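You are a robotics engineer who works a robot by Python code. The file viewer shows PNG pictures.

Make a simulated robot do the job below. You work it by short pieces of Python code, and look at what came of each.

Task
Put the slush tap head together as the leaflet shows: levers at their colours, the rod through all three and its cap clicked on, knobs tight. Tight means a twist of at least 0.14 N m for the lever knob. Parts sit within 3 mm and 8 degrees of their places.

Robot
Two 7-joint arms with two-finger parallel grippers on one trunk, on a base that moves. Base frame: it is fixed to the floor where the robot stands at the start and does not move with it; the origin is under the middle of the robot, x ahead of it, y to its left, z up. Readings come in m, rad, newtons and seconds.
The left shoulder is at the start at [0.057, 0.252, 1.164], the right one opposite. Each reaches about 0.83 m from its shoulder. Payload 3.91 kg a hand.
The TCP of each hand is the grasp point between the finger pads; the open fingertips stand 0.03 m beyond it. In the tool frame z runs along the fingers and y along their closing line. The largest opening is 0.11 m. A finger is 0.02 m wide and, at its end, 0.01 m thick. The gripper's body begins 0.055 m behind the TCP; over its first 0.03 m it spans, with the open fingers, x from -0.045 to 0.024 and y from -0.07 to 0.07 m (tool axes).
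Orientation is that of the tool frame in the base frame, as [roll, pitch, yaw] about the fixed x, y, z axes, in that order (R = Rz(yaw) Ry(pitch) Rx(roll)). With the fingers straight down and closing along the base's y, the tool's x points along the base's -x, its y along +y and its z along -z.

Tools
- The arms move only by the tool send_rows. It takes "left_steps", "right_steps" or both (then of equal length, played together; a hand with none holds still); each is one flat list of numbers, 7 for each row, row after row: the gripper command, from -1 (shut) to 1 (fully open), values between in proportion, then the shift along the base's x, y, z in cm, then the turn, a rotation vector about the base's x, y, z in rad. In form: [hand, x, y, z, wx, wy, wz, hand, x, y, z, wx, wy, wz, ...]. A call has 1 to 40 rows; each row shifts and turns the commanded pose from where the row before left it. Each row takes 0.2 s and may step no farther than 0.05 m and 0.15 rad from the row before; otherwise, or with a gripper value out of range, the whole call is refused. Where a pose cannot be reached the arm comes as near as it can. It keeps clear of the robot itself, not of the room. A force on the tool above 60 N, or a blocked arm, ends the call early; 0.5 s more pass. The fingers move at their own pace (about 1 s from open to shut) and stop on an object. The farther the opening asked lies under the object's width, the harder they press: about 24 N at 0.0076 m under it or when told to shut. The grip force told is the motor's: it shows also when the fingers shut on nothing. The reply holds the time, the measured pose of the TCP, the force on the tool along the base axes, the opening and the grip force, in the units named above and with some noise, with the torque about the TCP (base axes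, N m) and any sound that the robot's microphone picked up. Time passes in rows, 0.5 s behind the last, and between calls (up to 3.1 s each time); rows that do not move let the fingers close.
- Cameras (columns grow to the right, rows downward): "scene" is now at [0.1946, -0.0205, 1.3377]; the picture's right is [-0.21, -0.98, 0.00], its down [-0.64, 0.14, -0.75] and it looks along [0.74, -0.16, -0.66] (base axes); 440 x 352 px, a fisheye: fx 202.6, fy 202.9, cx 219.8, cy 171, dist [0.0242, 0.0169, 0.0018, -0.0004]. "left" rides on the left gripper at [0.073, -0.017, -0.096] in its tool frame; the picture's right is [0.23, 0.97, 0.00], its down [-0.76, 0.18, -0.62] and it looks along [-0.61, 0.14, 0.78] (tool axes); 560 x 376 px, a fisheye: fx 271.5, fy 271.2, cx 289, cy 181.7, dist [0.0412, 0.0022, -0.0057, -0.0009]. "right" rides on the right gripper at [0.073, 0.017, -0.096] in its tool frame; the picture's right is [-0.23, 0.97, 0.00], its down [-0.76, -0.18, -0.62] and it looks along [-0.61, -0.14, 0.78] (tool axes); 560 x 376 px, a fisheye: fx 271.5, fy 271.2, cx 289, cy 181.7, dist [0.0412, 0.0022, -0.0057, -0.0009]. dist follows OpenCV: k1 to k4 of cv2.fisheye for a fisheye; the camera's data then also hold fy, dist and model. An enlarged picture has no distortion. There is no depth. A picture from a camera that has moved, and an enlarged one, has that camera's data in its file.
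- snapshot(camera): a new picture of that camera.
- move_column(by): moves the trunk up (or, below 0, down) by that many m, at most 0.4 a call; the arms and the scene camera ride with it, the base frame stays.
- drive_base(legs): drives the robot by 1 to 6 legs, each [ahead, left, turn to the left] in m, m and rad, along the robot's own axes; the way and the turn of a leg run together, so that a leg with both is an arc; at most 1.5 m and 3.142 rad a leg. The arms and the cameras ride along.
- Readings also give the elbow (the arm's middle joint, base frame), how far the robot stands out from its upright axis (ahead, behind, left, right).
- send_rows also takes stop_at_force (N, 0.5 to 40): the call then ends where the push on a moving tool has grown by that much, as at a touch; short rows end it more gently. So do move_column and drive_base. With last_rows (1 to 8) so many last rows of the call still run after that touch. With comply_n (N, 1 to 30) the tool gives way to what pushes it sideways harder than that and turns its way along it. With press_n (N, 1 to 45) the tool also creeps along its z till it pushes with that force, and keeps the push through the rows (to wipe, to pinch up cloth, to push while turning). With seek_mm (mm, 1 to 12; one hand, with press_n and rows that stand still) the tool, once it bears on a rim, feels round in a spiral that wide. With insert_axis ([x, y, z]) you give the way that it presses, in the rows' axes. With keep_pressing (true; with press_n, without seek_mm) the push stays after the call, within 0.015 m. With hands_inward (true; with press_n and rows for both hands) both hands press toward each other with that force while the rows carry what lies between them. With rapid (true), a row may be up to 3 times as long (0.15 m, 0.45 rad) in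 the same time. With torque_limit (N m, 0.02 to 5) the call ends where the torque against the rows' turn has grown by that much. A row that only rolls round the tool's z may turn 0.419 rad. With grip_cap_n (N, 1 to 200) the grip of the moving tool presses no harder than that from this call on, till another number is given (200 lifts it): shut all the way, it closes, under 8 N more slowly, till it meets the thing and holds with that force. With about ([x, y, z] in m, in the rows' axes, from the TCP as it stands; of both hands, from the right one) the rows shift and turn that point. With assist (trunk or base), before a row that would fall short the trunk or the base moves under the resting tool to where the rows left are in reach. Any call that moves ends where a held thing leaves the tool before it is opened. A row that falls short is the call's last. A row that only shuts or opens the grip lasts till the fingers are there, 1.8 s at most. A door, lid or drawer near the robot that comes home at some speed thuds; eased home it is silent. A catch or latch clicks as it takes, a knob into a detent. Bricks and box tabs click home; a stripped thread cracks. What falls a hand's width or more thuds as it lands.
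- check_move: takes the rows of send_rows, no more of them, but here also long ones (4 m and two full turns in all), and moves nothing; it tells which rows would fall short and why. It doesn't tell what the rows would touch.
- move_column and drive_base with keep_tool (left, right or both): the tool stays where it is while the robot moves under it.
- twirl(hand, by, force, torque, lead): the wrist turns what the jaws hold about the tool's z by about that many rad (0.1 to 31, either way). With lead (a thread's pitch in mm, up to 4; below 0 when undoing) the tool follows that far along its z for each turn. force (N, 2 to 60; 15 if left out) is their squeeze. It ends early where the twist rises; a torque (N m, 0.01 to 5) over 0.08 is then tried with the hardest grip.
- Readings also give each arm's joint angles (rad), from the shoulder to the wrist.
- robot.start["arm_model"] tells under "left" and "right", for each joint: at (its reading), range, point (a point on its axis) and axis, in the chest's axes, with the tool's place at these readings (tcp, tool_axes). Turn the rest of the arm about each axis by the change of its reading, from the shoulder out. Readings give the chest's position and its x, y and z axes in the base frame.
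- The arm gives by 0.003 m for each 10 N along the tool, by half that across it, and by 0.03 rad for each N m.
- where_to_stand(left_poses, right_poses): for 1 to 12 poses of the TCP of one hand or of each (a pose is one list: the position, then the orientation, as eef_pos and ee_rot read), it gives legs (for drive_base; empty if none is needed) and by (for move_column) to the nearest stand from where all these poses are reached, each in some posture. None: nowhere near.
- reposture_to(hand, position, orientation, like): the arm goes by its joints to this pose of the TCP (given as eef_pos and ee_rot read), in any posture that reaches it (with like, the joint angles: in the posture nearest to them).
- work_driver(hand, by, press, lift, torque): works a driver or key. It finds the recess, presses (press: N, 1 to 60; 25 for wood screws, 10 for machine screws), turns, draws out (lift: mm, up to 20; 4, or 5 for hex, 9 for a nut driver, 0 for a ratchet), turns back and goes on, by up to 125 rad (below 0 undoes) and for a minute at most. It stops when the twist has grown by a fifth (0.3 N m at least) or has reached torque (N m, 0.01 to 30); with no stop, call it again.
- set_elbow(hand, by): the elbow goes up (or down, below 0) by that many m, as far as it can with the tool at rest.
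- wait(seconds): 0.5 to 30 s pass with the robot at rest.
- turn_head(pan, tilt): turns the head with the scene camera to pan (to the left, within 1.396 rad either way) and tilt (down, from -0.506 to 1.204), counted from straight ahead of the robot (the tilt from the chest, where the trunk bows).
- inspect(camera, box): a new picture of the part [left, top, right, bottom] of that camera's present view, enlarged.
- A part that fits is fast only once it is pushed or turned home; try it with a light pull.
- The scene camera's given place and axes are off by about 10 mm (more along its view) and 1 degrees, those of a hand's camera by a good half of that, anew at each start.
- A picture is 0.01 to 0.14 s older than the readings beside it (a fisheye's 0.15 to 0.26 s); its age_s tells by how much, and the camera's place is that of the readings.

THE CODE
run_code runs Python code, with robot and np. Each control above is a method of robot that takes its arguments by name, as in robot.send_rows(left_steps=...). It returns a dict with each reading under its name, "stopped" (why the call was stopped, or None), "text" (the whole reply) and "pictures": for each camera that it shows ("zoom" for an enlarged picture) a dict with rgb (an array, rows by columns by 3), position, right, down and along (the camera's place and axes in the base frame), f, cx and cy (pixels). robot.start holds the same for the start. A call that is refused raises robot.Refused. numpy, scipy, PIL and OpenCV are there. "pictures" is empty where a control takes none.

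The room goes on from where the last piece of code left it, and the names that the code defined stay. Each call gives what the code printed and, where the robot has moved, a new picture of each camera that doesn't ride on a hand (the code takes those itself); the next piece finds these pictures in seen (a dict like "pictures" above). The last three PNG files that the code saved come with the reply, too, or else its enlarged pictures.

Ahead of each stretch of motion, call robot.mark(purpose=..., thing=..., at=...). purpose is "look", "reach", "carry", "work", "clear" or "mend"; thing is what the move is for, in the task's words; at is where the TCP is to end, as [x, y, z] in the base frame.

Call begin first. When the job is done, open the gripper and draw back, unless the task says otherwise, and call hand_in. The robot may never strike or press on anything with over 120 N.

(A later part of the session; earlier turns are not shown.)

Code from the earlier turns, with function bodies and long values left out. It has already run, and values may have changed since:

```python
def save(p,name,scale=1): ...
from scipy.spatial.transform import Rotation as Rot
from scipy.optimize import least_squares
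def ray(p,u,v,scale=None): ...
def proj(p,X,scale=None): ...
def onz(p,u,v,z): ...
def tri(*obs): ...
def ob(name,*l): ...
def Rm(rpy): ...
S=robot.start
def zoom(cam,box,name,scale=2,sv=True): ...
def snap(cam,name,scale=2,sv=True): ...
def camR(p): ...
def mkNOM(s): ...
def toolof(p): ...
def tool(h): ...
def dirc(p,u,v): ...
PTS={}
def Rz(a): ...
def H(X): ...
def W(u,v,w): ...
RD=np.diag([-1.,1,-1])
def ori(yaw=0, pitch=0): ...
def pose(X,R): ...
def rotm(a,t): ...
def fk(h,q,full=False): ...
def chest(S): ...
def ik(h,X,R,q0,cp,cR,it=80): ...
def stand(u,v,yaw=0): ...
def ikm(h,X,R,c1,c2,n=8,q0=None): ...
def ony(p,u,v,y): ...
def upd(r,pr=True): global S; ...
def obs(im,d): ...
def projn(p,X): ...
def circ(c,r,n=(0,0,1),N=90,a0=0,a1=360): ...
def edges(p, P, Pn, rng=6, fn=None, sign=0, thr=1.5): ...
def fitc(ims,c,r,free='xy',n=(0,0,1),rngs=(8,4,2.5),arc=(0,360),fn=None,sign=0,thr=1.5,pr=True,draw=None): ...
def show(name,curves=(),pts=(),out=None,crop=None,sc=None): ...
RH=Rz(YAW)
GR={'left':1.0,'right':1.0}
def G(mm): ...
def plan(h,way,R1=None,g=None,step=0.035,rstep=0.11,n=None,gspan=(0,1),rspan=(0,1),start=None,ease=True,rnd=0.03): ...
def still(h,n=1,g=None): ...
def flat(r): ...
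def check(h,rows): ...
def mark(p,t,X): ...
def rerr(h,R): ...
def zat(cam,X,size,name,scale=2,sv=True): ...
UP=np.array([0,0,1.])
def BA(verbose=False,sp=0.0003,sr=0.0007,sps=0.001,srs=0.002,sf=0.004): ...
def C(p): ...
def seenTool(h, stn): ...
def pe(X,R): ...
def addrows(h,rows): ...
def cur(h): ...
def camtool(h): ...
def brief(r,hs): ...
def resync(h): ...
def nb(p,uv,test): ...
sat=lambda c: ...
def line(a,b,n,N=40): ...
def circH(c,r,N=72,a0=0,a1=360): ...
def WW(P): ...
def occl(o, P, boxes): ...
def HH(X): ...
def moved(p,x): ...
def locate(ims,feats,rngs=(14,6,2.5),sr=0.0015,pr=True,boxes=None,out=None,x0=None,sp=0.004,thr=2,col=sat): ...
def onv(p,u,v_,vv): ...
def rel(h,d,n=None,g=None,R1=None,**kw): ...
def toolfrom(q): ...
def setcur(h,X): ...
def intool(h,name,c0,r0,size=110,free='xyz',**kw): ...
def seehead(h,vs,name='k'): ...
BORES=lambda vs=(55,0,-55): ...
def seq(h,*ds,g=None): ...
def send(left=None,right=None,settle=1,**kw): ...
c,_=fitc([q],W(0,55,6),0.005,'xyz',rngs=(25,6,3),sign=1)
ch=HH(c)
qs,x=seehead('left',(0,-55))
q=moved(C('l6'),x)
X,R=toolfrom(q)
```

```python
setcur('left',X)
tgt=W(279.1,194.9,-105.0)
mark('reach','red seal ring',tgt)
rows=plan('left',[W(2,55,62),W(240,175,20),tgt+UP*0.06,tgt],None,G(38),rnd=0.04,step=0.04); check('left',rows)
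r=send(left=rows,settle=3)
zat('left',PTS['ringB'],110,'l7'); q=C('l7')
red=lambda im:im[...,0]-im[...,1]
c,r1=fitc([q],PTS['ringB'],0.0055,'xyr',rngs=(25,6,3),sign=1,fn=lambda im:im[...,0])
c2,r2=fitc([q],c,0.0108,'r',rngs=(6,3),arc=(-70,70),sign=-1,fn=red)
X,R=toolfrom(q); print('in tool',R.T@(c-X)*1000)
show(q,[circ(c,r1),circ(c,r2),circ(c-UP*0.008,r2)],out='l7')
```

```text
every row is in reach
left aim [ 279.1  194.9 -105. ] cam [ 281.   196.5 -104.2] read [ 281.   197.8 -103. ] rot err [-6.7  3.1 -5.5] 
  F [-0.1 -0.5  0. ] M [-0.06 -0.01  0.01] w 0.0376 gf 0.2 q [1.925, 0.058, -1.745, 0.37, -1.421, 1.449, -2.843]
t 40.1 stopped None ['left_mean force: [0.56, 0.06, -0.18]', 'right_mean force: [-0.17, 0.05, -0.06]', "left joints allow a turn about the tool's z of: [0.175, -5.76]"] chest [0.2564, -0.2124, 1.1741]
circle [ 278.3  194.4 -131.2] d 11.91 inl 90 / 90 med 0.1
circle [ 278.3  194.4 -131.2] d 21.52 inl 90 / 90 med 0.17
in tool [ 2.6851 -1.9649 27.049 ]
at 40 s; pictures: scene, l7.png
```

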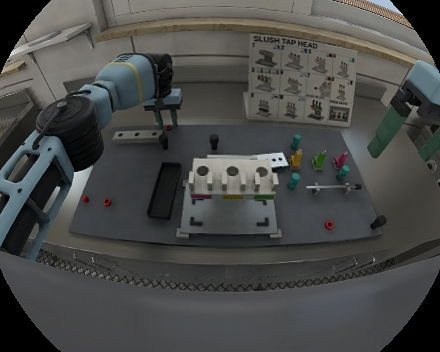

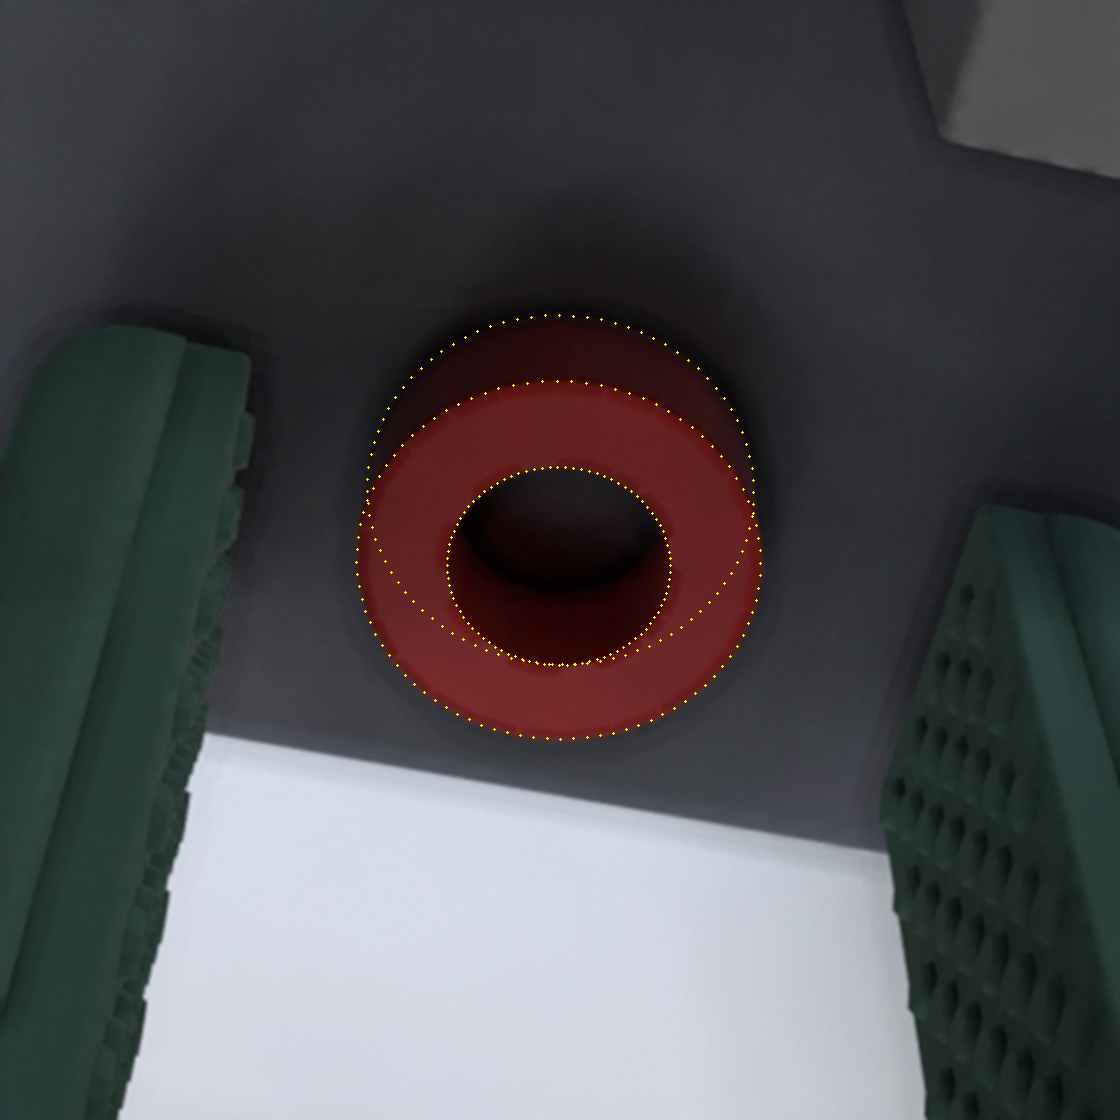

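```python
r=send(left=np.vstack([seq('left',(-2.4,-2.0,-1.8),(0,0,0)),still('left',1,-1)]),settle=0)
def ringfit(q,c0,rngs=(25,6,3)):
    c,_=fitc([q],c0,0.00598,'xy',rngs=rngs,sign=1,fn=lambda im:im[...,0],pr=False)
    # inner circle + far and near outer arcs together
    def E(c): return [(0.00598,(0,360),edges(q,circ(c,0.00598),circ(c,0.0061),3,lambda im:im[...,0],1)),(0.0108,(-55,65),edges(q,circ(c,0.0108,(0,0,1),90,-55,65),circ(c,0.011,(0,0,1),90,-55,65),4,red,-1))]
    for it in range(3):
        e=E(c)
        f=lambda y:np.concatenate([((projn(q,circ(y,rr,(0,0,1),90,*a))-ee)*nr).sum(1)[ok] for rr,a,(ee,nr,ok) in e])
        c=least_squares(f,c,loss='cauchy',f_scale=0.5,x_scale=1e-3).x
    X,R=toolfrom(q); t=R.T@(c-X)*1000
    print('ring',HH(c).round(2),'med',np.median(np.abs(f(c))).round(2),'in tool',t.round(2),'tool',pe(X,R)); return c,t,X
zat('left',PTS['ringB'],110,'l7',sv=False); c,t,X=ringfit(C('l7'),PTS['ringB'])
assert r['left_grip_width']>0.018 and 23<t[2]<28
X0=cur('left')[0]
tgt=W(t[0],-t[1],t[2]+8+3.5)
mark('carry','red seal ring',tgt)
r=send(left=plan('left',[X0+UP*0.07,W(170,110,55),W(0,0,65),tgt],None,rnd=0.04,step=0.04),settle=3)
qs,x=seehead('left',(55,-55))
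zat('left',W(0,0,5),110,'l6'); q=moved(C('l6'),x)
c,t,X=ringfit(q,W(0,0,11.5))
show(q,[circ(W(0,0,0),0.01165),circ(c,0.006),circ(c,0.0108),circ(c-UP*0.008,0.0108)],out='l6')
```

```text
left aim [ 276.7  192.9 -106.8] cam [ 278.2  194.5 -105.6] read [ 279.4  194.5 -105.2] rot err [-4.   2.2 -5.2] 
  F [-0.3 -0.3  0.3] M [0.03 0.02 0.02] w 0.0199 gf 24.3 q [1.929, 0.087, -1.749, 0.445, -1.424, 1.44, -2.798]
t 41.6 stopped None ['left_mean force: [0.31, 0.01, -0.2]', 'right_mean force: [0.03, 0.06, -0.08]', "left joints allow a turn about the tool's z of: [0.175, -5.76]"] chest [0.2564, -0.2123, 1.1741]
ring [ 278.97  194.36 -131.22] med 0.14 in tool [-0.84 -0.03 25.64] tool [ 278.2  194.5 -105.6] [-4.   2.2 -5.2]
left aim [-0.8  0.  37.1] cam [-1.1  2.1 38.5] read [-0.2  1.8 39.1] rot err [-5.2  3.  -4.5] 
  F [ 0.1  0.8 -0.1] M [0.01 0.02 0.  ] w 0.0199 gf 23.5 q [2.327, 0.201, -1.677, 1.784, -1.253, 1.463, -1.602]
t 45.1 stopped None ['left_mean force: [0.08, 0.04, -0.09]', 'right_mean force: [-0.18, -0.33, 0.2]', "left joints allow a turn about the tool's z of: [1.396, -4.363]"] chest [0.2574, -0.2123, 1.1719]
locate shift [ 0.36 -0.22 -1.9 ] rot [ 0.6  0.3 -0.5] inl 87 / 113 med 0.38
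ring [ 0.53  1.75 10.19] med 0.22 in tool [-1.32  0.04 26.36] tool [-0.7  1.8 36.6] [-4.6  3.3 -5. ]
at 45 s; pictures: scene, l6.png
```

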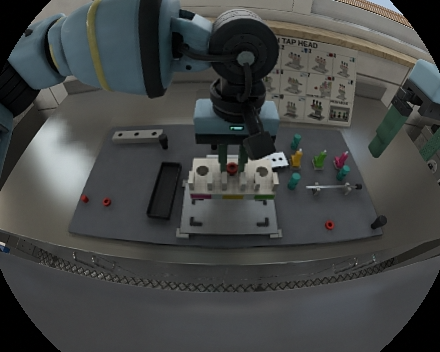

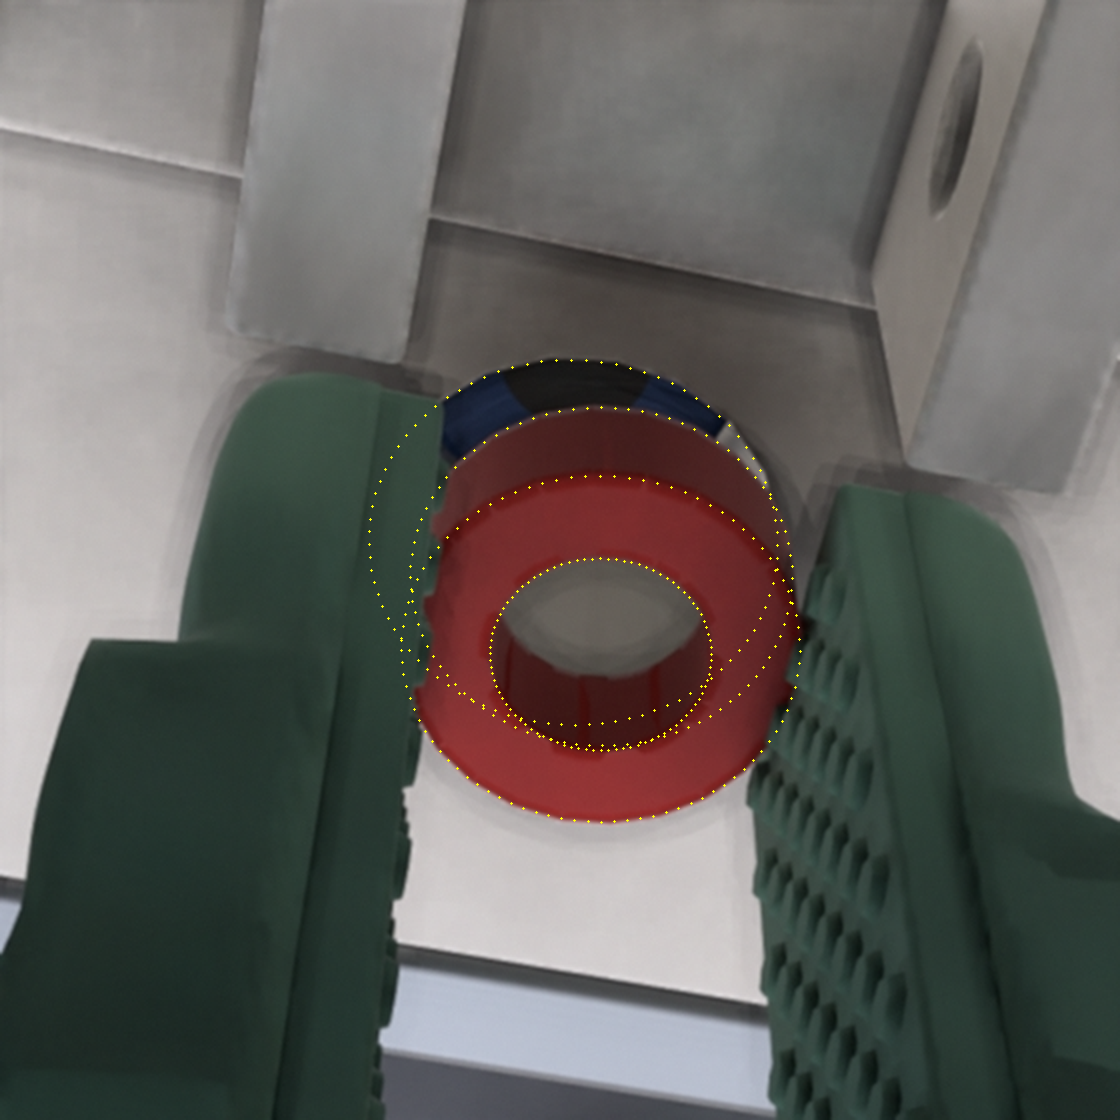

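```python
def drop_ring(h,v,c,X,vs,du=0):
    ch=HH(c); dz=HH(X)[2]-30.8
    setcur(h,X)
    r=send(**{h:seq(h,(-ch[0]+du,v-ch[1],-(dz-4.6)),(0,0,-2.3),(0,0,-2.3))},settle=3,stop_at_force=3)
    qs,x=seehead(h,vs)
    zat(h,W(0,v,5),110,'l6'); q=moved(C('l6'),x)
    c,t,X=ringfit(q,W(0,v,5),rngs=(15,6,3)); ch=HH(c); setcur(h,X)
    if np.hypot(ch[0],ch[1]-v)<1.1 and ch[2]<7:
        mark('clear','red seal ring',X)
        r=send(**{h:still(h,1,G(32))},settle=2)
        zat(h,W(0,v,0),110,'l6'); q=moved(C('l6'),x)
        c1,_=fitc([q],W(0,v,-19),0.0108,'z',rngs=(15,6,3),arc=(-40,45),fn=red,sign=-1)
        c2,_=fitc([q],c1,0.006,'xy',rngs=(8,4,3),arc=(-60,60),fn=red,sign=1)
        show(q,[circ(c1,0.0108),circ(c2,0.006)],out='l6')
drop_ring('left',0,c,X,(55,-55),0.2)
```

```text
left aim [-1.   0.1 30.8] cam [-1.1 -0.2 33.4] read [-1.6  0.  33. ] rot err [-3.9  2.  -3.8] 
  F [-0.2 -0.7  0.3] M [0.   0.01 0.  ] w 0.0199 gf 23.9 q [2.318, 0.194, -1.684, 1.782, -1.262, 1.456, -1.597]
t 46.5 stopped None ['left_mean force: [0.21, -0.08, 0.22]', 'right_mean force: [-0.07, -0.04, 0.14]', "left joints allow a turn about the tool's z of: [1.396, -4.363]"] chest [0.2575, -0.2123, 1.1719]
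locate shift [ 0.33 -0.34 -2.08] rot [ 0.5  0.4 -0.3] inl 85 / 114 med 0.37
ring [ 0.43 -0.69  5.  ] med 0.23 in tool [-1.29  0.01 26.37] tool [-0.8 -0.6 31.4] [-3.5  2.3 -4.1]
left aim [-0.8 -0.6 31.4] cam [-1.1 -0.2 33.4] read [-1.6  0.  33. ] rot err [-3.9  2.1 -3.9] 
  F [0.1 0.6 0.1] M [ 0.02  0.03 -0.02] w 0.0319 gf 0.0 q [2.318, 0.194, -1.684, 1.782, -1.262, 1.456, -1.597]
t 47.5 stopped None ['left_mean force: [-0.25, -0.04, 0.07]', 'right_mean force: [-0.27, 0.1, 0.01]', "left joints allow a turn about the tool's z of: [1.396, -4.363]"] chest [0.2574, -0.2123, 1.1719]
circle [  0.    0.  -18.9] d 21.6 inl 17 / 79 med 1.55
circle [ -0.2  -0.8 -18.9] d 12.0 inl 67 / 70 med 0.13
at 48 s; pictures: scene, l6.png
```

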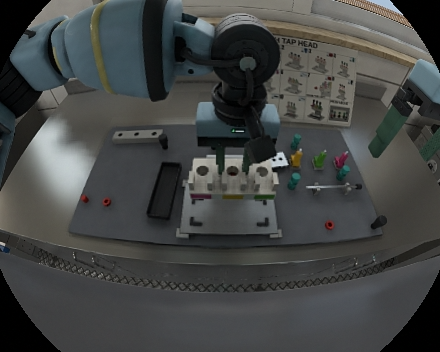

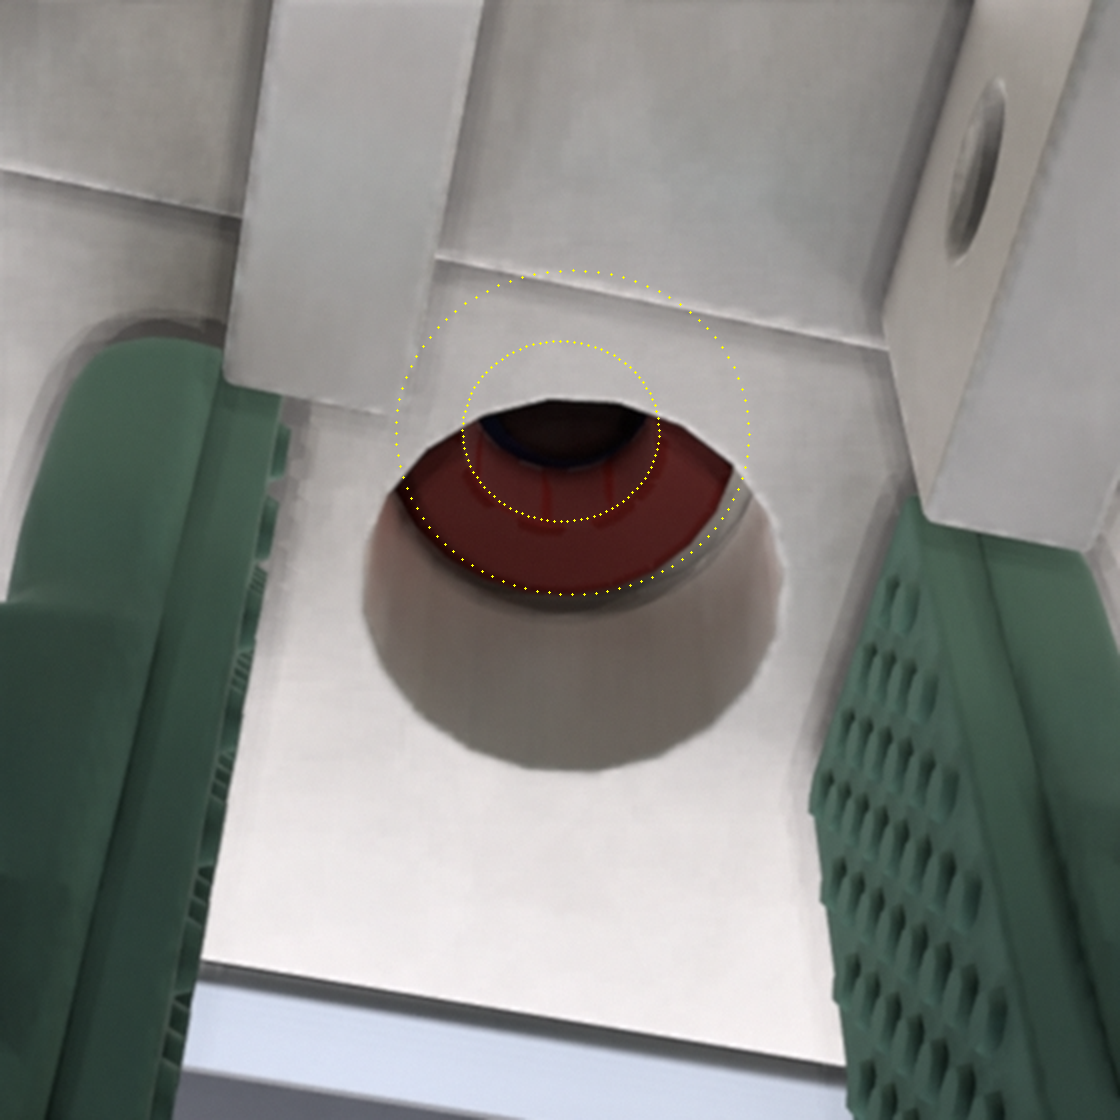

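```python
tgt=W(-5.3,318.6,-105.8)
mark('reach','red seal ring',tgt)
rows=plan('left',[W(0,0,58),W(0,130,58),tgt+UP*0.06,tgt],None,G(38),rnd=0.04,step=0.04); check('left',rows)
r=send(left=rows,settle=3)
zat('left',PTS['ringL'],110,'l7'); c,t,X=ringfit(C('l7'),PTS['ringL'])
```

```text
every row is in reach
left aim [  -5.3  318.6 -105.8] cam [  -4.   319.5 -106. ] read [  -5.   318.9 -104. ] rot err [-6.5  2.3 -2.5] 
  F [0.1 0.6 0. ] M [-0.03  0.    0.01] w 0.0372 gf 0.0 q [2.114, 1.131, -1.913, 2.161, -1.653, 1.346, -2.121]
t 50.8 stopped None ['left_mean force: [0.54, -0.34, -0.57]', 'right_mean force: [-0.15, 0.04, 0.02]', "left joints allow a turn about the tool's z of: [0.873, -5.061]"] chest [0.2574, -0.2123, 1.1721]
ring [  -5.03  319.52 -131.77] med 0.14 in tool [ 0.98  0.14 25.75] tool [  -4.   319.5 -106. ] [-6.5  2.3 -2.5]
at 51 s; pictures: scene, l7.png
```

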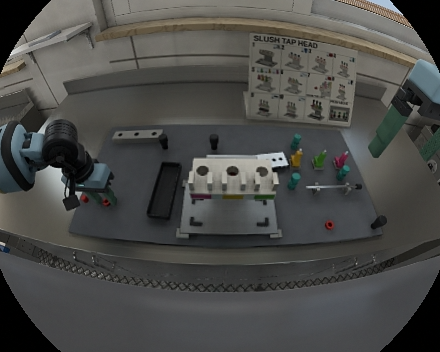

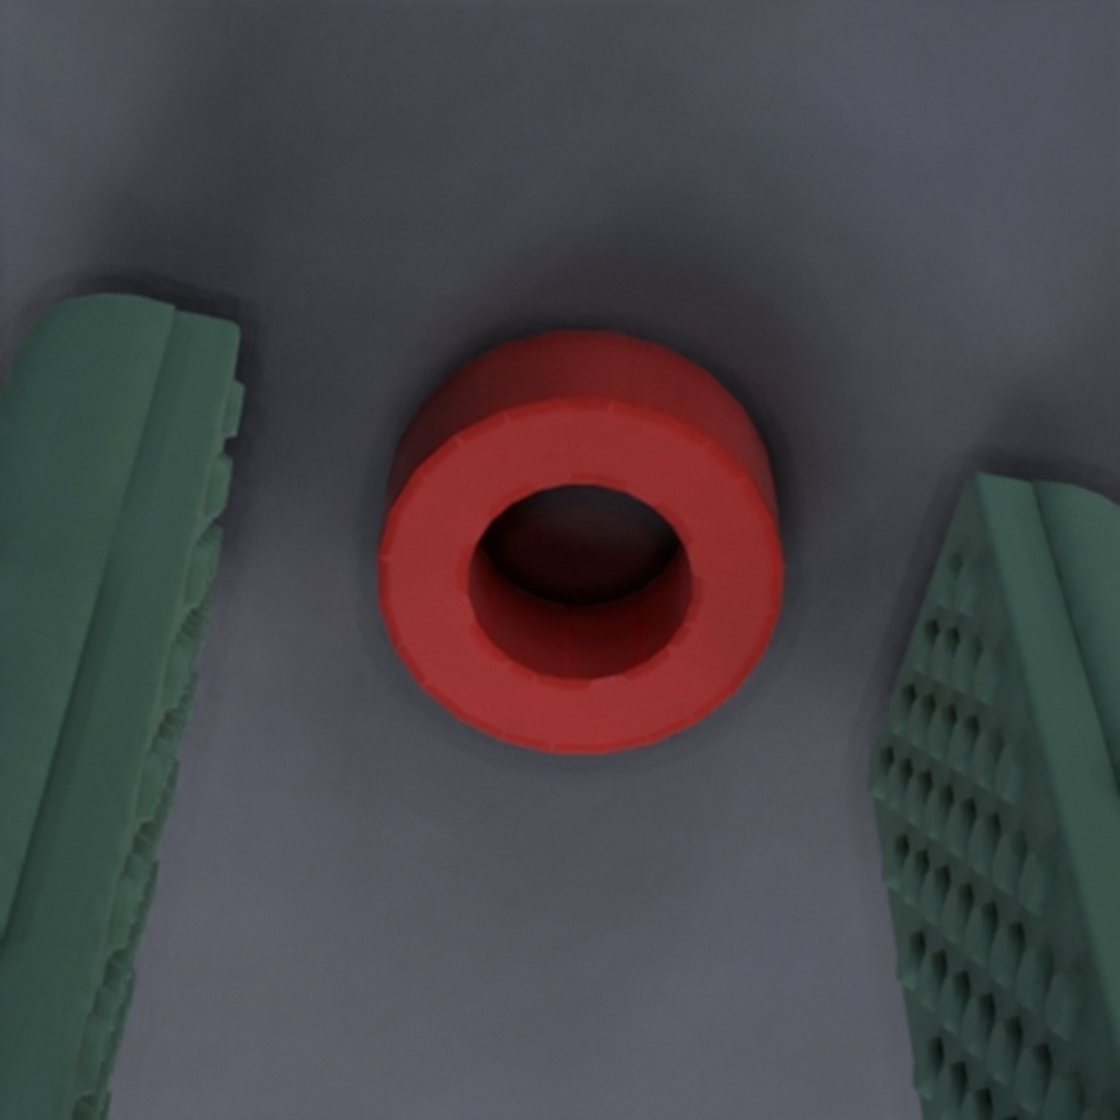

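```python
zat('left',PTS['cap'],90,'l8_cap'); zoom('left',[0,40,140,330],'l8_tray')
r=send(left=still('left',1,-1),settle=0)
zat('left',PTS['ringL'],110,'l7',sv=False); c,t,X=ringfit(C('l7'),PTS['ringL'])
assert r['left_grip_width']>0.018 and 23<t[2]<28
X0=cur('left')[0]
tgt=W(t[0],55-t[1],t[2]+8+4)
mark('carry','red seal ring',tgt)
r=send(left=plan('left',[X0+UP*0.06,W(2,140,60),W(1,55,62),tgt],None,rnd=0.04,step=0.04),settle=3)
qs,x=seehead('left',(0,-55))
zat('left',W(0,55,5),110,'l6'); q=moved(C('l6'),x)
c,t,X=ringfit(q,W(0,55,12))
show(q,[circ(W(0,55,0),0.01165),circ(c,0.006),circ(c,0.0108),circ(c-UP*0.008,0.0108)],out='l6')
```

```text
left aim [  -5.3  318.6 -105.8] cam [  -4.1  319.5 -105.9] read [  -5.   318.8 -103.9] rot err [-6.6  2.2 -2.6] 
  F [0.2 0.4 0.6] M [-0.01  0.   -0.01] w 0.0192 gf 24.6 q [2.114, 1.131, -1.913, 2.161, -1.653, 1.346, -2.121]
t 51.6 stopped None ['left_mean force: [0.04, 0.03, 0.19]', 'right_mean force: [0.12, -0.37, -0.33]', "left joints allow a turn about the tool's z of: [0.873, -5.061]"] chest [0.2574, -0.2123, 1.1721]
ring [  -4.83  319.33 -131.97] med 0.16 in tool [ 0.69 -0.04 26.06] tool [  -4.1  319.5 -105.9] [-6.6  2.2 -2.6]
left aim [ 0.7 55.  38.1] cam [ 1.2 55.  40.6] read [ 1.1 54.9 39.9] rot err [-3.2  2.3 -1.4] 
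  F [ 0.8 -1.4 -0.4] M [-0.01  0.   -0.02] w 0.0192 gf 24.0 q [2.311, 0.356, -1.681, 1.897, -1.272, 1.478, -1.637]
t 54.7 stopped None ['left_mean force: [-0.14, -0.27, -0.48]', 'right_mean force: [0.16, -0.2, 0.03]', "left joints allow a turn about the tool's z of: [1.396, -5.061]"] chest [0.2551, -0.2126, 1.1765]
locate shift [-0.16 -0.55 -1.86] rot [-0.1  0.1  0.2] inl 85 / 107 med 0.29
ring [ 0.5  54.41 12.39] med 0.22 in tool [ 0.5   0.01 26.37] tool [ 1.1 54.5 38.8] [-3.3  2.5 -1.1]
at 55 s; pictures: scene, l8_cap.png, l8_tray.png, l6.png
```

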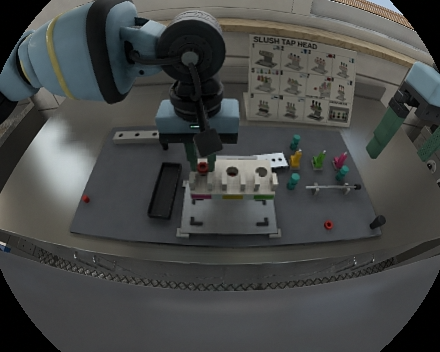

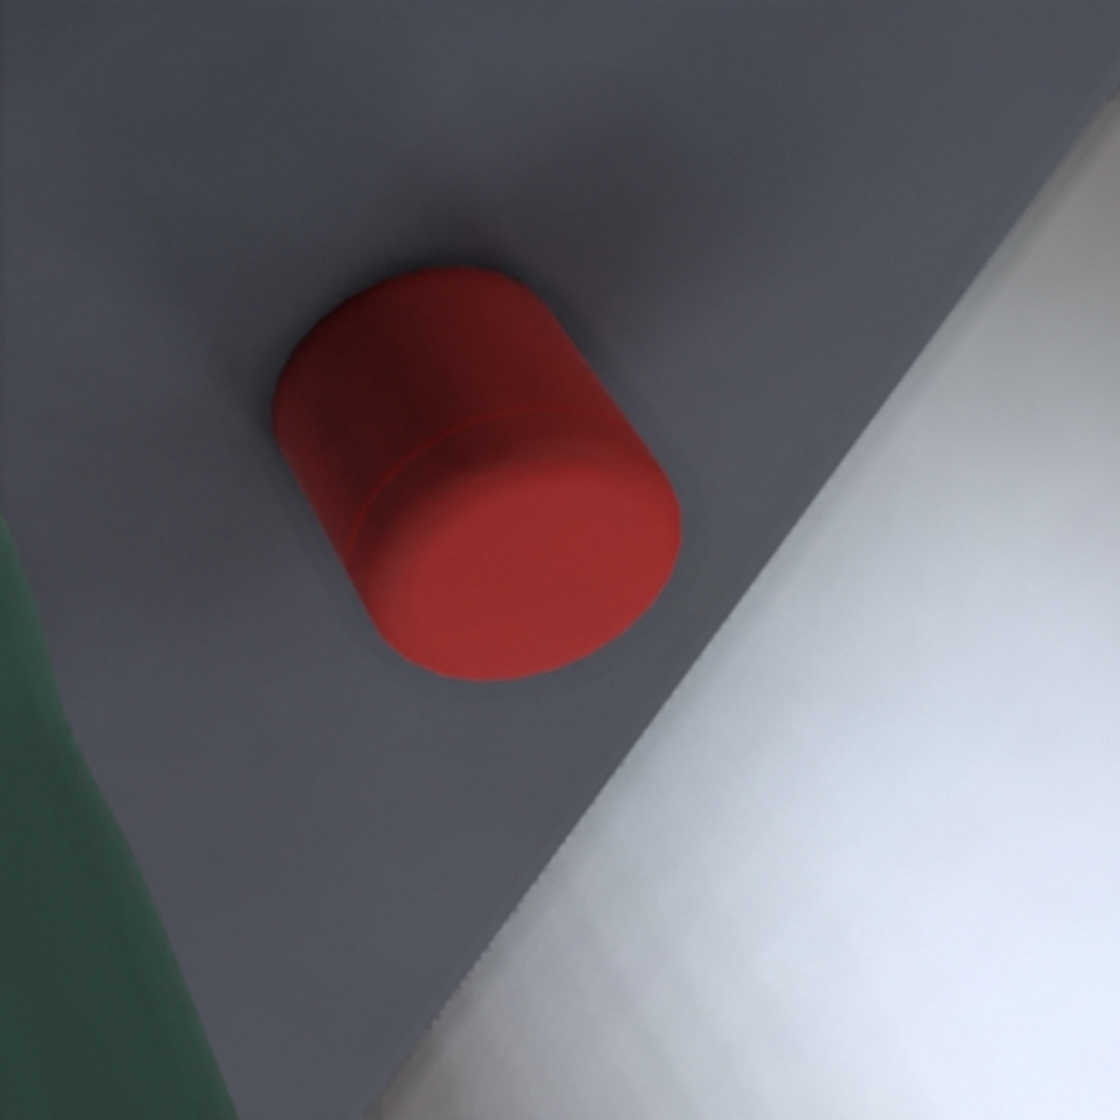

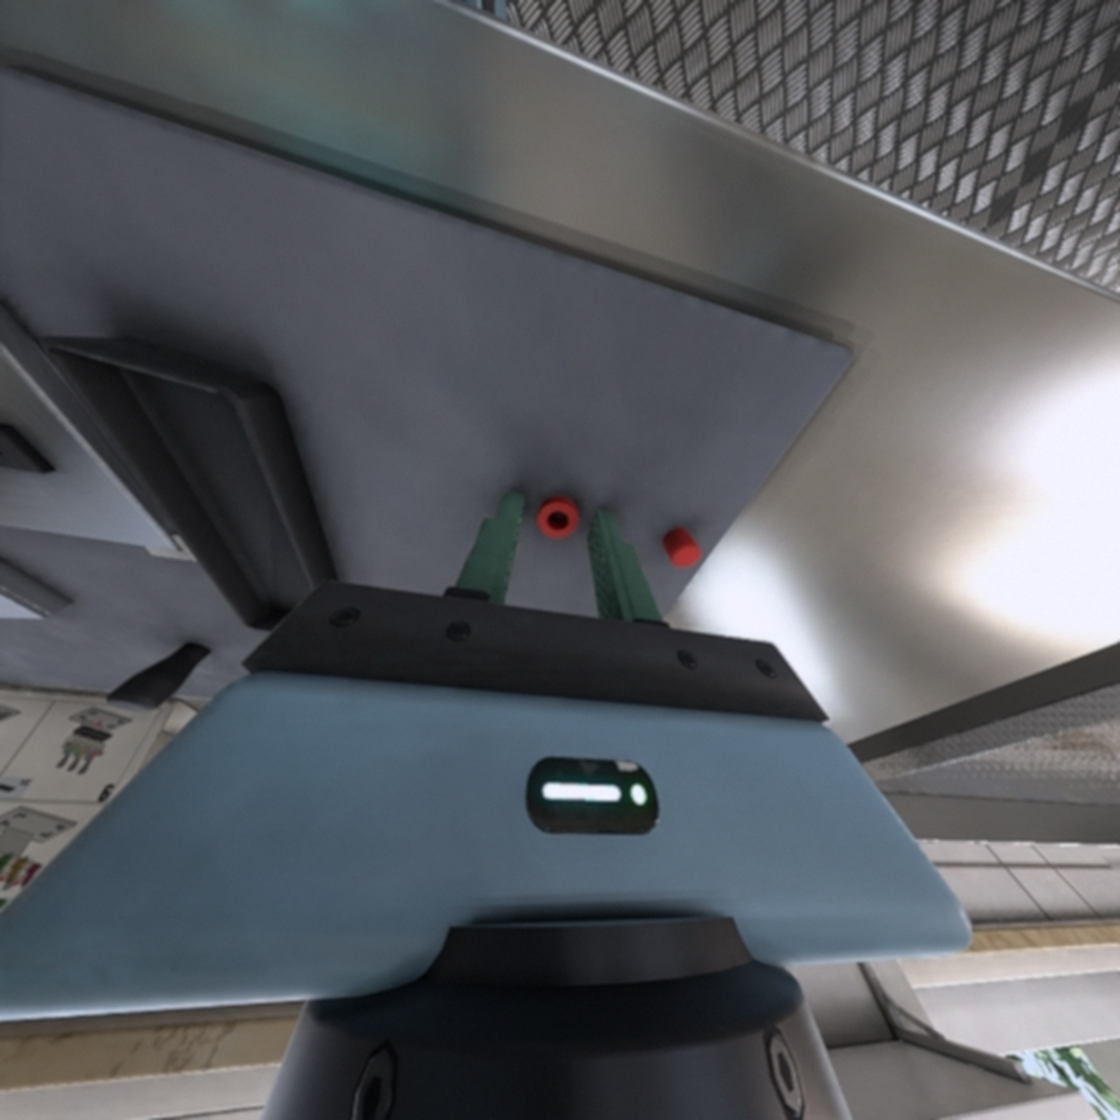

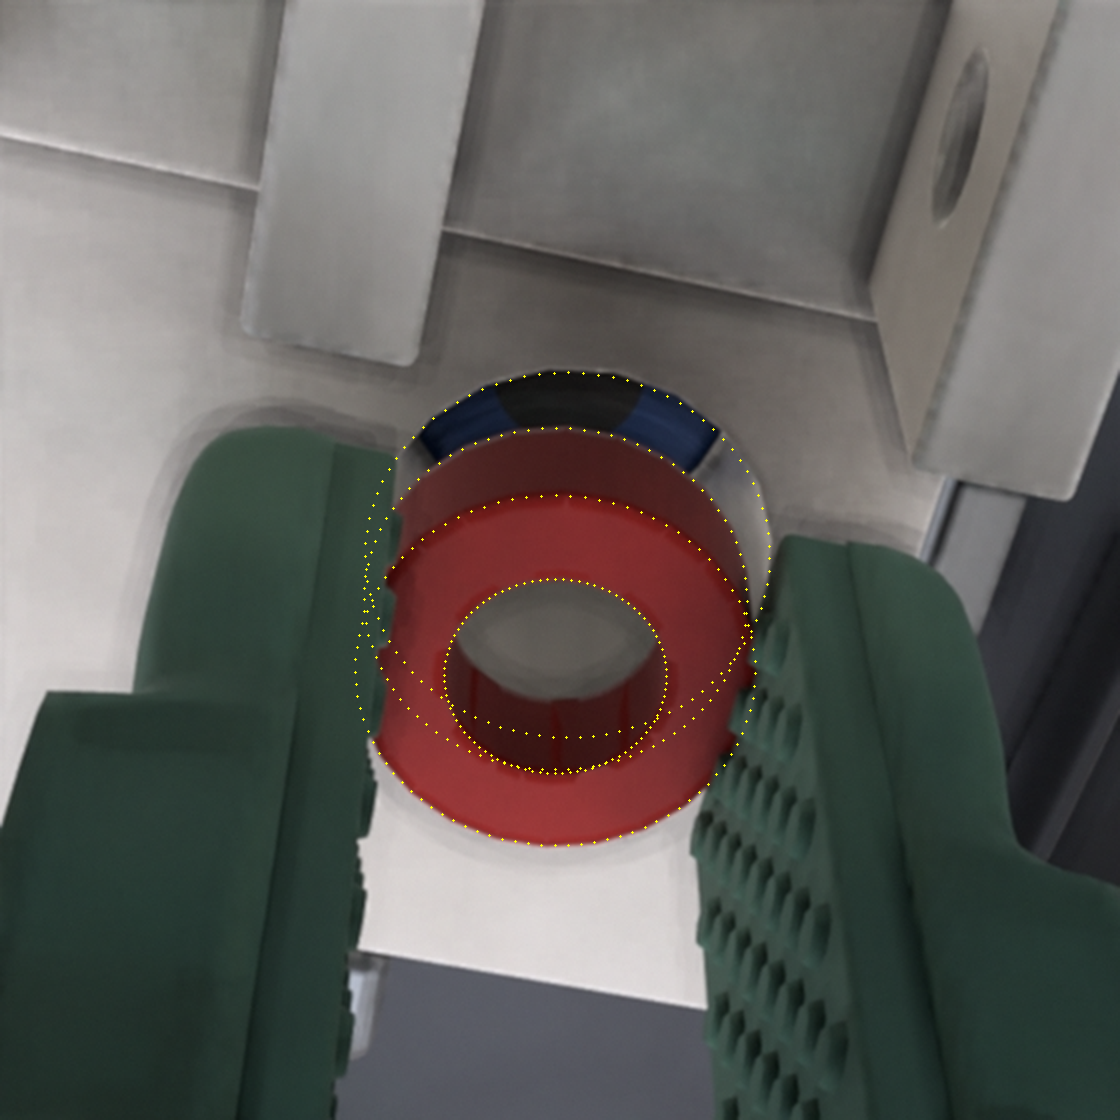

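```python
drop_ring('left',55,c,X,(0,-55),0.2)
```

```text
left aim [ 0.8 55.1 30.8] cam [ 0.6 55.6 31.7] read [ 0.8 55.3 32.9] rot err [-4.1  2.2 -3.7] 
  F [-0.1 -0.2 -0.5] M [-0.02 -0.03 -0.01] w 0.0192 gf 23.9 q [2.297, 0.358, -1.689, 1.909, -1.292, 1.468, -1.63]
t 56.1 stopped None ['left_mean force: [-0.32, 0.35, -0.03]', 'right_mean force: [0.19, 0.03, -0.28]', "left joints allow a turn about the tool's z of: [1.396, -5.061]"] chest [0.2551, -0.2125, 1.1765]
locate shift [-0.04 -0.38 -1.97] rot [-0.3  0.2  0.9] inl 85 / 109 med 0.28
ring [-0.07 55.18  3.34] med 0.23 in tool [ 0.49  0.01 26.4 ] tool [ 0.5 55.3 29.7] [-4.4  2.5 -2.8]
left aim [ 0.5 55.3 29.7] cam [ 0.6 55.7 31.7] read [ 0.7 55.4 32.9] rot err [-4.2  2.2 -3.6] 
  F [-0.5 -2.   0. ] M [0.01 0.02 0.01] w 0.032 gf 0.1 q [2.297, 0.358, -1.689, 1.909, -1.292, 1.468, -1.63]
t 57.1 stopped None ['left_mean force: [0.04, -0.13, 0.08]', 'right_mean force: [0.15, -0.2, 0.08]', "left joints allow a turn about the tool's z of: [1.396, -5.061]"] chest [0.2551, -0.2125, 1.1765]
circle [  0.   55.  -20.2] d 21.6 inl 90 / 90 med 0.14
circle [ -0.5  54.9 -20.2] d 12.0 inl 51 / 57 med 0.12
at 57 s; pictures: scene, l6.png
```

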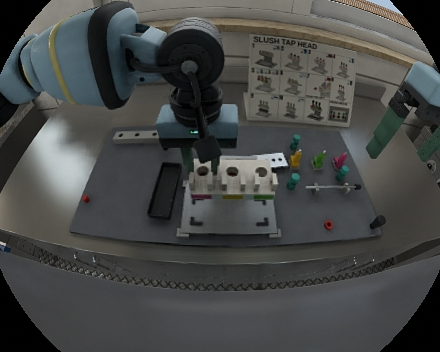

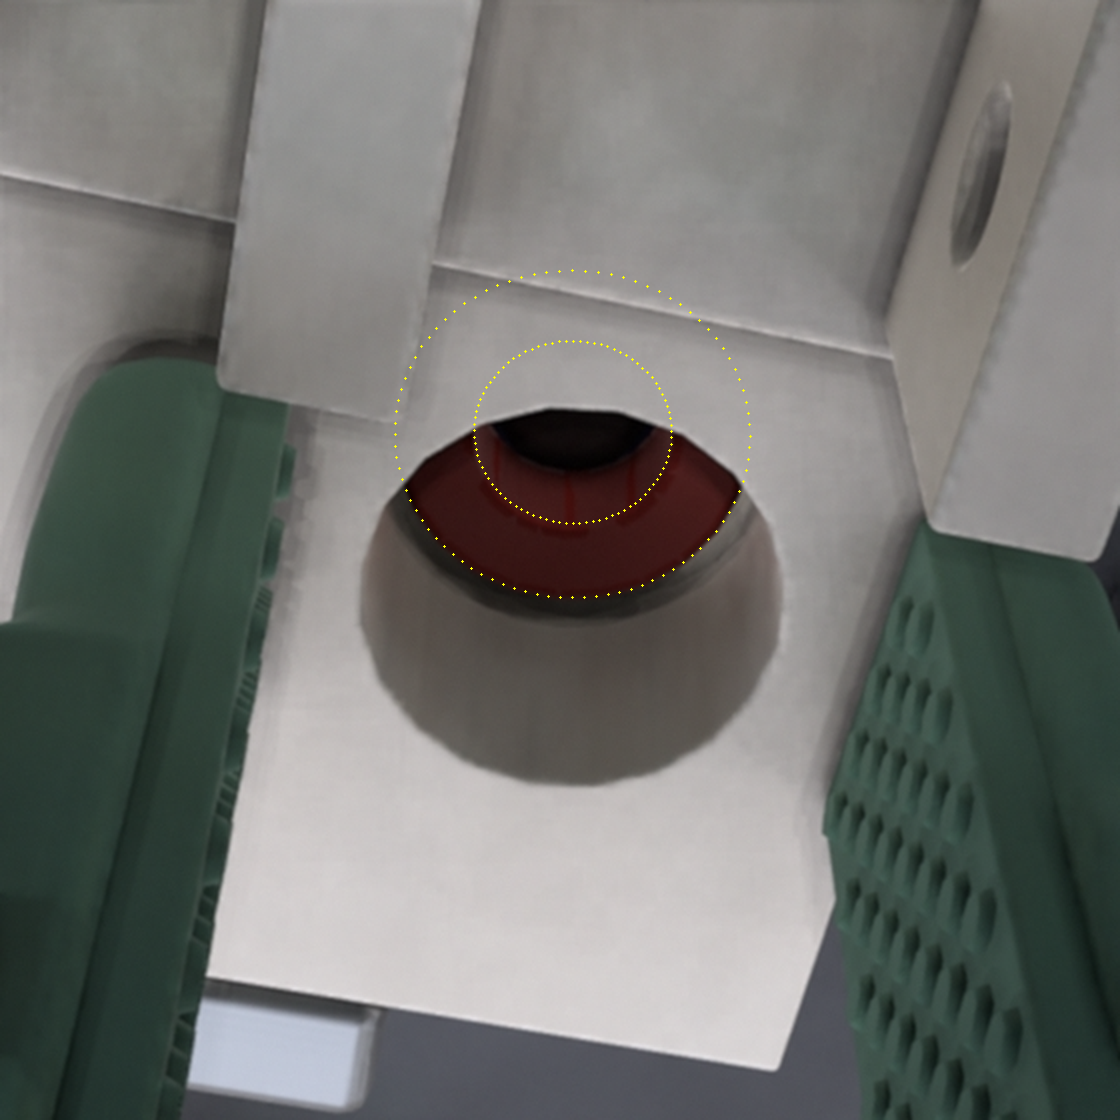

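```python
def chk(h,*poses,start=None):
    X0,R0=start or cur(h); rows=[]
    for X,R in poses:
        R=R0 if R is None else R
        rows.append([GR[h],*((X-X0)*100),*Rot.from_matrix(R@R0.T).as_rotvec()]); X0,R0=X,R
    print(robot.check_move(**{h+'_steps':flat(rows)})['text'])
print(H(cur('right')[0]),S['right_joint angles'])
chk('right',(W(-59,-247,-106),ori()),(W(-59,-247,0),None),(W(0,-55,60),None),(W(54,-164,-70),None),(W(54,-164,80),None),(W(0,55,80),None),(W(198,-202,-70),None))
def roll(a,yaw=0): return RH@Rz(np.radians(yaw))@Rot.from_rotvec([np.radians(a),0,0]).as_matrix()@RD
print(RH.T@roll(-90))
chk('left',(W(0,55,70),None),(W(-3,391,-40),None),(W(-3,391,-105),None),(W(-3,391,-30),None),(W(-32,260,12),roll(-90)),(W(-32,110,12),None))
cp,cR=chest(S)
for X in (W(-59,-247,-106),W(-59,-247,20),W(0,-55,60),W(0,55,80),W(198,-202,-70),W(129,-338,-70)):
    q,e,m=ik('right',X,ori(),[2.1,0.9,-1.8,2.0,1.6,-1.4,1.0],cp,cR); print(H(X),q.round(2),round(e,4),round(m,2),H(cp+cR@fk('right',q,True)[2][3]))
```

```text
[ -64.  -243.1  162.3] [0.166, 2.281, 0.709, 2.171, 2.335, -1.454, 0.901]
right hand would fall short: row 3, 4, 6, 7 (row 3: joint 2 at its end (1 is at the shoulder); short by 0.035 m and 0.0 rad; another posture of the arm reaches the last pose; with assist the robot looks for a place from which the rows are in reach)
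[[-1. -0.  0.]
 [ 0.  0. -1.]
 [ 0. -1. -0.]]
every row is in reach
[ -59. -247. -106.] [ 2.05  1.13 -1.9   2.37  1.4  -1.37  1.25] 0.0 0.15 [-181.1 -522.4  151.2]
[ -59. -247.   20.] [ 2.31  1.15 -1.71  2.37  1.78 -1.59  1.22] 0.0 0.14 [-192.9 -524.8  198. ]
[ -0. -55.  60.] [ 2.3   0.48 -1.61  1.96  1.87 -1.56  1.49] 0.0 0.45 [ -54.8 -358.7  244.3]
[ 0. 55. 80.] [ 2.32  0.15 -1.57  1.69  1.9  -1.58  1.55] 0.0 0.43 [ -34.5 -251.5  258.2]
[ 198. -202.  -70.] [ 2.05  0.55 -1.77  1.28  1.67 -1.42  0.72] 0.0 0.58 [ -49.9 -381.   161.9]
[ 129. -338.  -70.] [ 2.09  0.97 -1.81  1.59  1.63 -1.42  0.62] 0.0 0.59 [-135.8 -490.1  164.7]
at 57 s; pictures: scene
```

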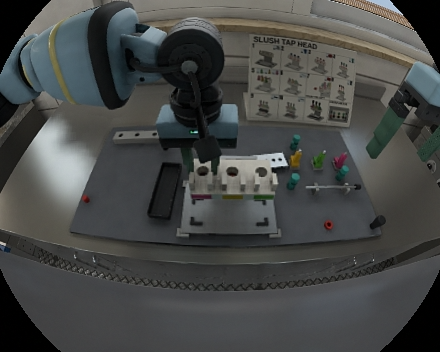

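```python
q0=np.array(S['right_joint angles'])
for X in (W(-59,-247,20),W(-59,-247,-20),W(-59,-247,60)):
    q1,e,m=ik('right',X,ori(),[2.1,1.2,-1.7,2.3,1.7,-1.5,1.2],cp,cR); print(q1.round(2))
    for s in np.linspace(0,1,9):
        x_,R_,P,_=fk('right',q0+(q1-q0)*s,True); print('  ',H(cp+cR@x_),(RH.T@cR@R_[:,2]).round(2),H(cp+cR@P[3]))
```

```text
[ 2.23  1.15 -1.62  2.37  1.77 -1.63  1.22]
   [ -62.7 -244.3  163.5] [ 0.  0. -1.] [-270.1 -473.1  368. ]
   [ -70.5 -309.3  159.7] [ 0.05  0.04 -1.  ] [-323.4 -507.5  338.7]
   [ -82.2 -351.   139.2] [ 0.08  0.11 -0.99] [-357.5 -535.   293.2]
   [ -88.1 -365.5  108.3] [ 0.08  0.2  -0.98] [-367.8 -554.5  241.1]
   [ -85.5 -355.3   76.5] [ 0.06  0.27 -0.96] [-354.2 -565.   192.9]
   [ -77.5 -327.6   51.1] [ 0.03  0.3  -0.95] [-321.  -566.6  158.5]
   [ -69.3 -292.9   34.2] [-0.01  0.27 -0.96] [-276.1 -559.8  144.9]
   [ -63.4 -262.8   24.4] [-0.03  0.17 -0.99] [-229.3 -545.5  154.9]
   [ -58.9 -247.    20. ] [-0.  0. -1.] [-190.7 -525.2  187.4]
[ 2.15  1.16 -1.68  2.39  1.65 -1.55  1.23]
   [ -62.7 -244.3  163.5] [ 0.  0. -1.] [-270.1 -473.1  368. ]
   [ -68.1 -311.2  154.8] [ 0.05  0.03 -1.  ] [-321.4 -507.4  338.5]
   [ -78.5 -354.4  129.5] [ 0.08  0.1  -0.99] [-354.6 -535.   293.5]
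   [ -84.1 -369.9   93.5] [ 0.08  0.18 -0.98] [-365.3 -554.4  241.7]
   [ -81.9 -359.5   56.4] [ 0.06  0.25 -0.97] [-353.1 -565.   193.1]
   [ -74.6 -330.7   25.6] [ 0.02  0.28 -0.96] [-321.6 -566.7  156.9]
   [ -67.2 -294.6    3.6] [-0.01  0.25 -0.97] [-277.9 -560.1  139.8]
   [ -62.4 -263.2  -11. ] [-0.03  0.16 -0.99] [-230.9 -546.2  145.2]
   [ -58.9 -247.   -20. ] [-0.  0. -1.] [-190.  -526.4  172.6]
[ 2.39  1.14 -1.65  2.33  1.89 -1.66  1.21]
   [ -62.7 -244.3  163.5] [ 0.  0. -1.] [-270.1 -473.1  368. ]
   [ -72.3 -309.   164.9] [ 0.06  0.05 -1.  ] [-327.1 -508.   338.4]
   [ -85.1 -349.5  148.7] [ 0.09  0.14 -0.99] [-362.7 -535.8  291.2]
   [ -90.7 -362.4  122.1] [ 0.1   0.24 -0.97] [-372.  -555.2  237.5]
   [ -87.  -350.6   95.3] [ 0.08  0.32 -0.94] [-355.2 -565.4  189.8]
   [ -77.9 -321.9   75.5] [ 0.03  0.35 -0.93] [-318.4 -566.4  159. ]
   [ -69.2 -287.5   64.3] [-0.01  0.31 -0.95] [-271.5 -558.7  152.1]
   [ -63.4 -259.3   59.6] [-0.03  0.19 -0.98] [-226.1 -543.5  171.2]
   [ -59. -247.   60.] [ 0. -0. -1.] [-193.7 -522.3  213. ]
at 57 s; pictures: none, as the robot has not moved
```

```python
q=C('l8_cap'); MAT=-139.6
c,rr=fitc([q],W(-3,391,MAT+0.3),0.008,'xyr',rngs=(15,6,3),arc=(140,290),fn=red,sign=-1)
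c2,r2=fitc([q],c+UP*0.016,rr,'z',rngs=(15,6,3),arc=(-50,100),fn=red,sign=-1)
show(q,[circ(c,rr),circ(c2,rr),circ(c+UP*0.013,rr)],out='a'); CAP=c2.copy()
print('rod head',[H(tri((C('s1_lev'),*a),(C('r1_lev'),*b))[0]) for a,b in (((760,640),(135,468)),((258,631),(768,343)))])
for n,uvs in (('r1_lev',((70,455),(80,505),(126,440),(143,497),(400,408),(404,430))),):
    for uv in uvs: print(uv,H(onz(C(n),*uv,PTS['rodtip'][2])))
for k in ('rodtip','pisA','pisB','pisC','studP','studG','studY','knobA','knobB','knobC','ringR'): print(k,H(PTS[k]))
```

```text
circle [  -3.7  392.2 -139.3] d 15.79 inl 90 / 90 med 0.18
circle [  -3.7  392.2 -122.4] d 15.79 inl 73 / 90 med 0.31
rod head [array([  39.8, -359. , -114.9]), array([  40.5, -196.6, -115. ])]
(70, 455) [  32.6 -373.6 -114.2]
(80, 505) [  46.8 -376.5 -114.2]
(126, 440) [  31.6 -358.1 -114.2]
(143, 497) [  48.1 -359.7 -114.2]
(400, 408) [  37.8 -288.2 -114.2]
(404, 430) [  43.9 -288.7 -114.2]
rodtip [  40.  -196.7 -114.2]
pisA [  84.6 -326.2  -89.3]
pisB [ 199.2 -203.5  -89.3]
pisC [  55.8 -165.   -89.3]
studP [ 129.6 -339.5  -72.5]
studG [ 129.5 -264.6  -72.5]
studY [ 129.6 -189.8  -72.5]
knobA [189.  189.6 -92.4]
knobB [186.7  41.2 -92. ]
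knobC [ -75.4 -389.1  -92.4]
ringR [ -58.8 -247.6 -131.2]
at 57 s; pictures: a.png
```

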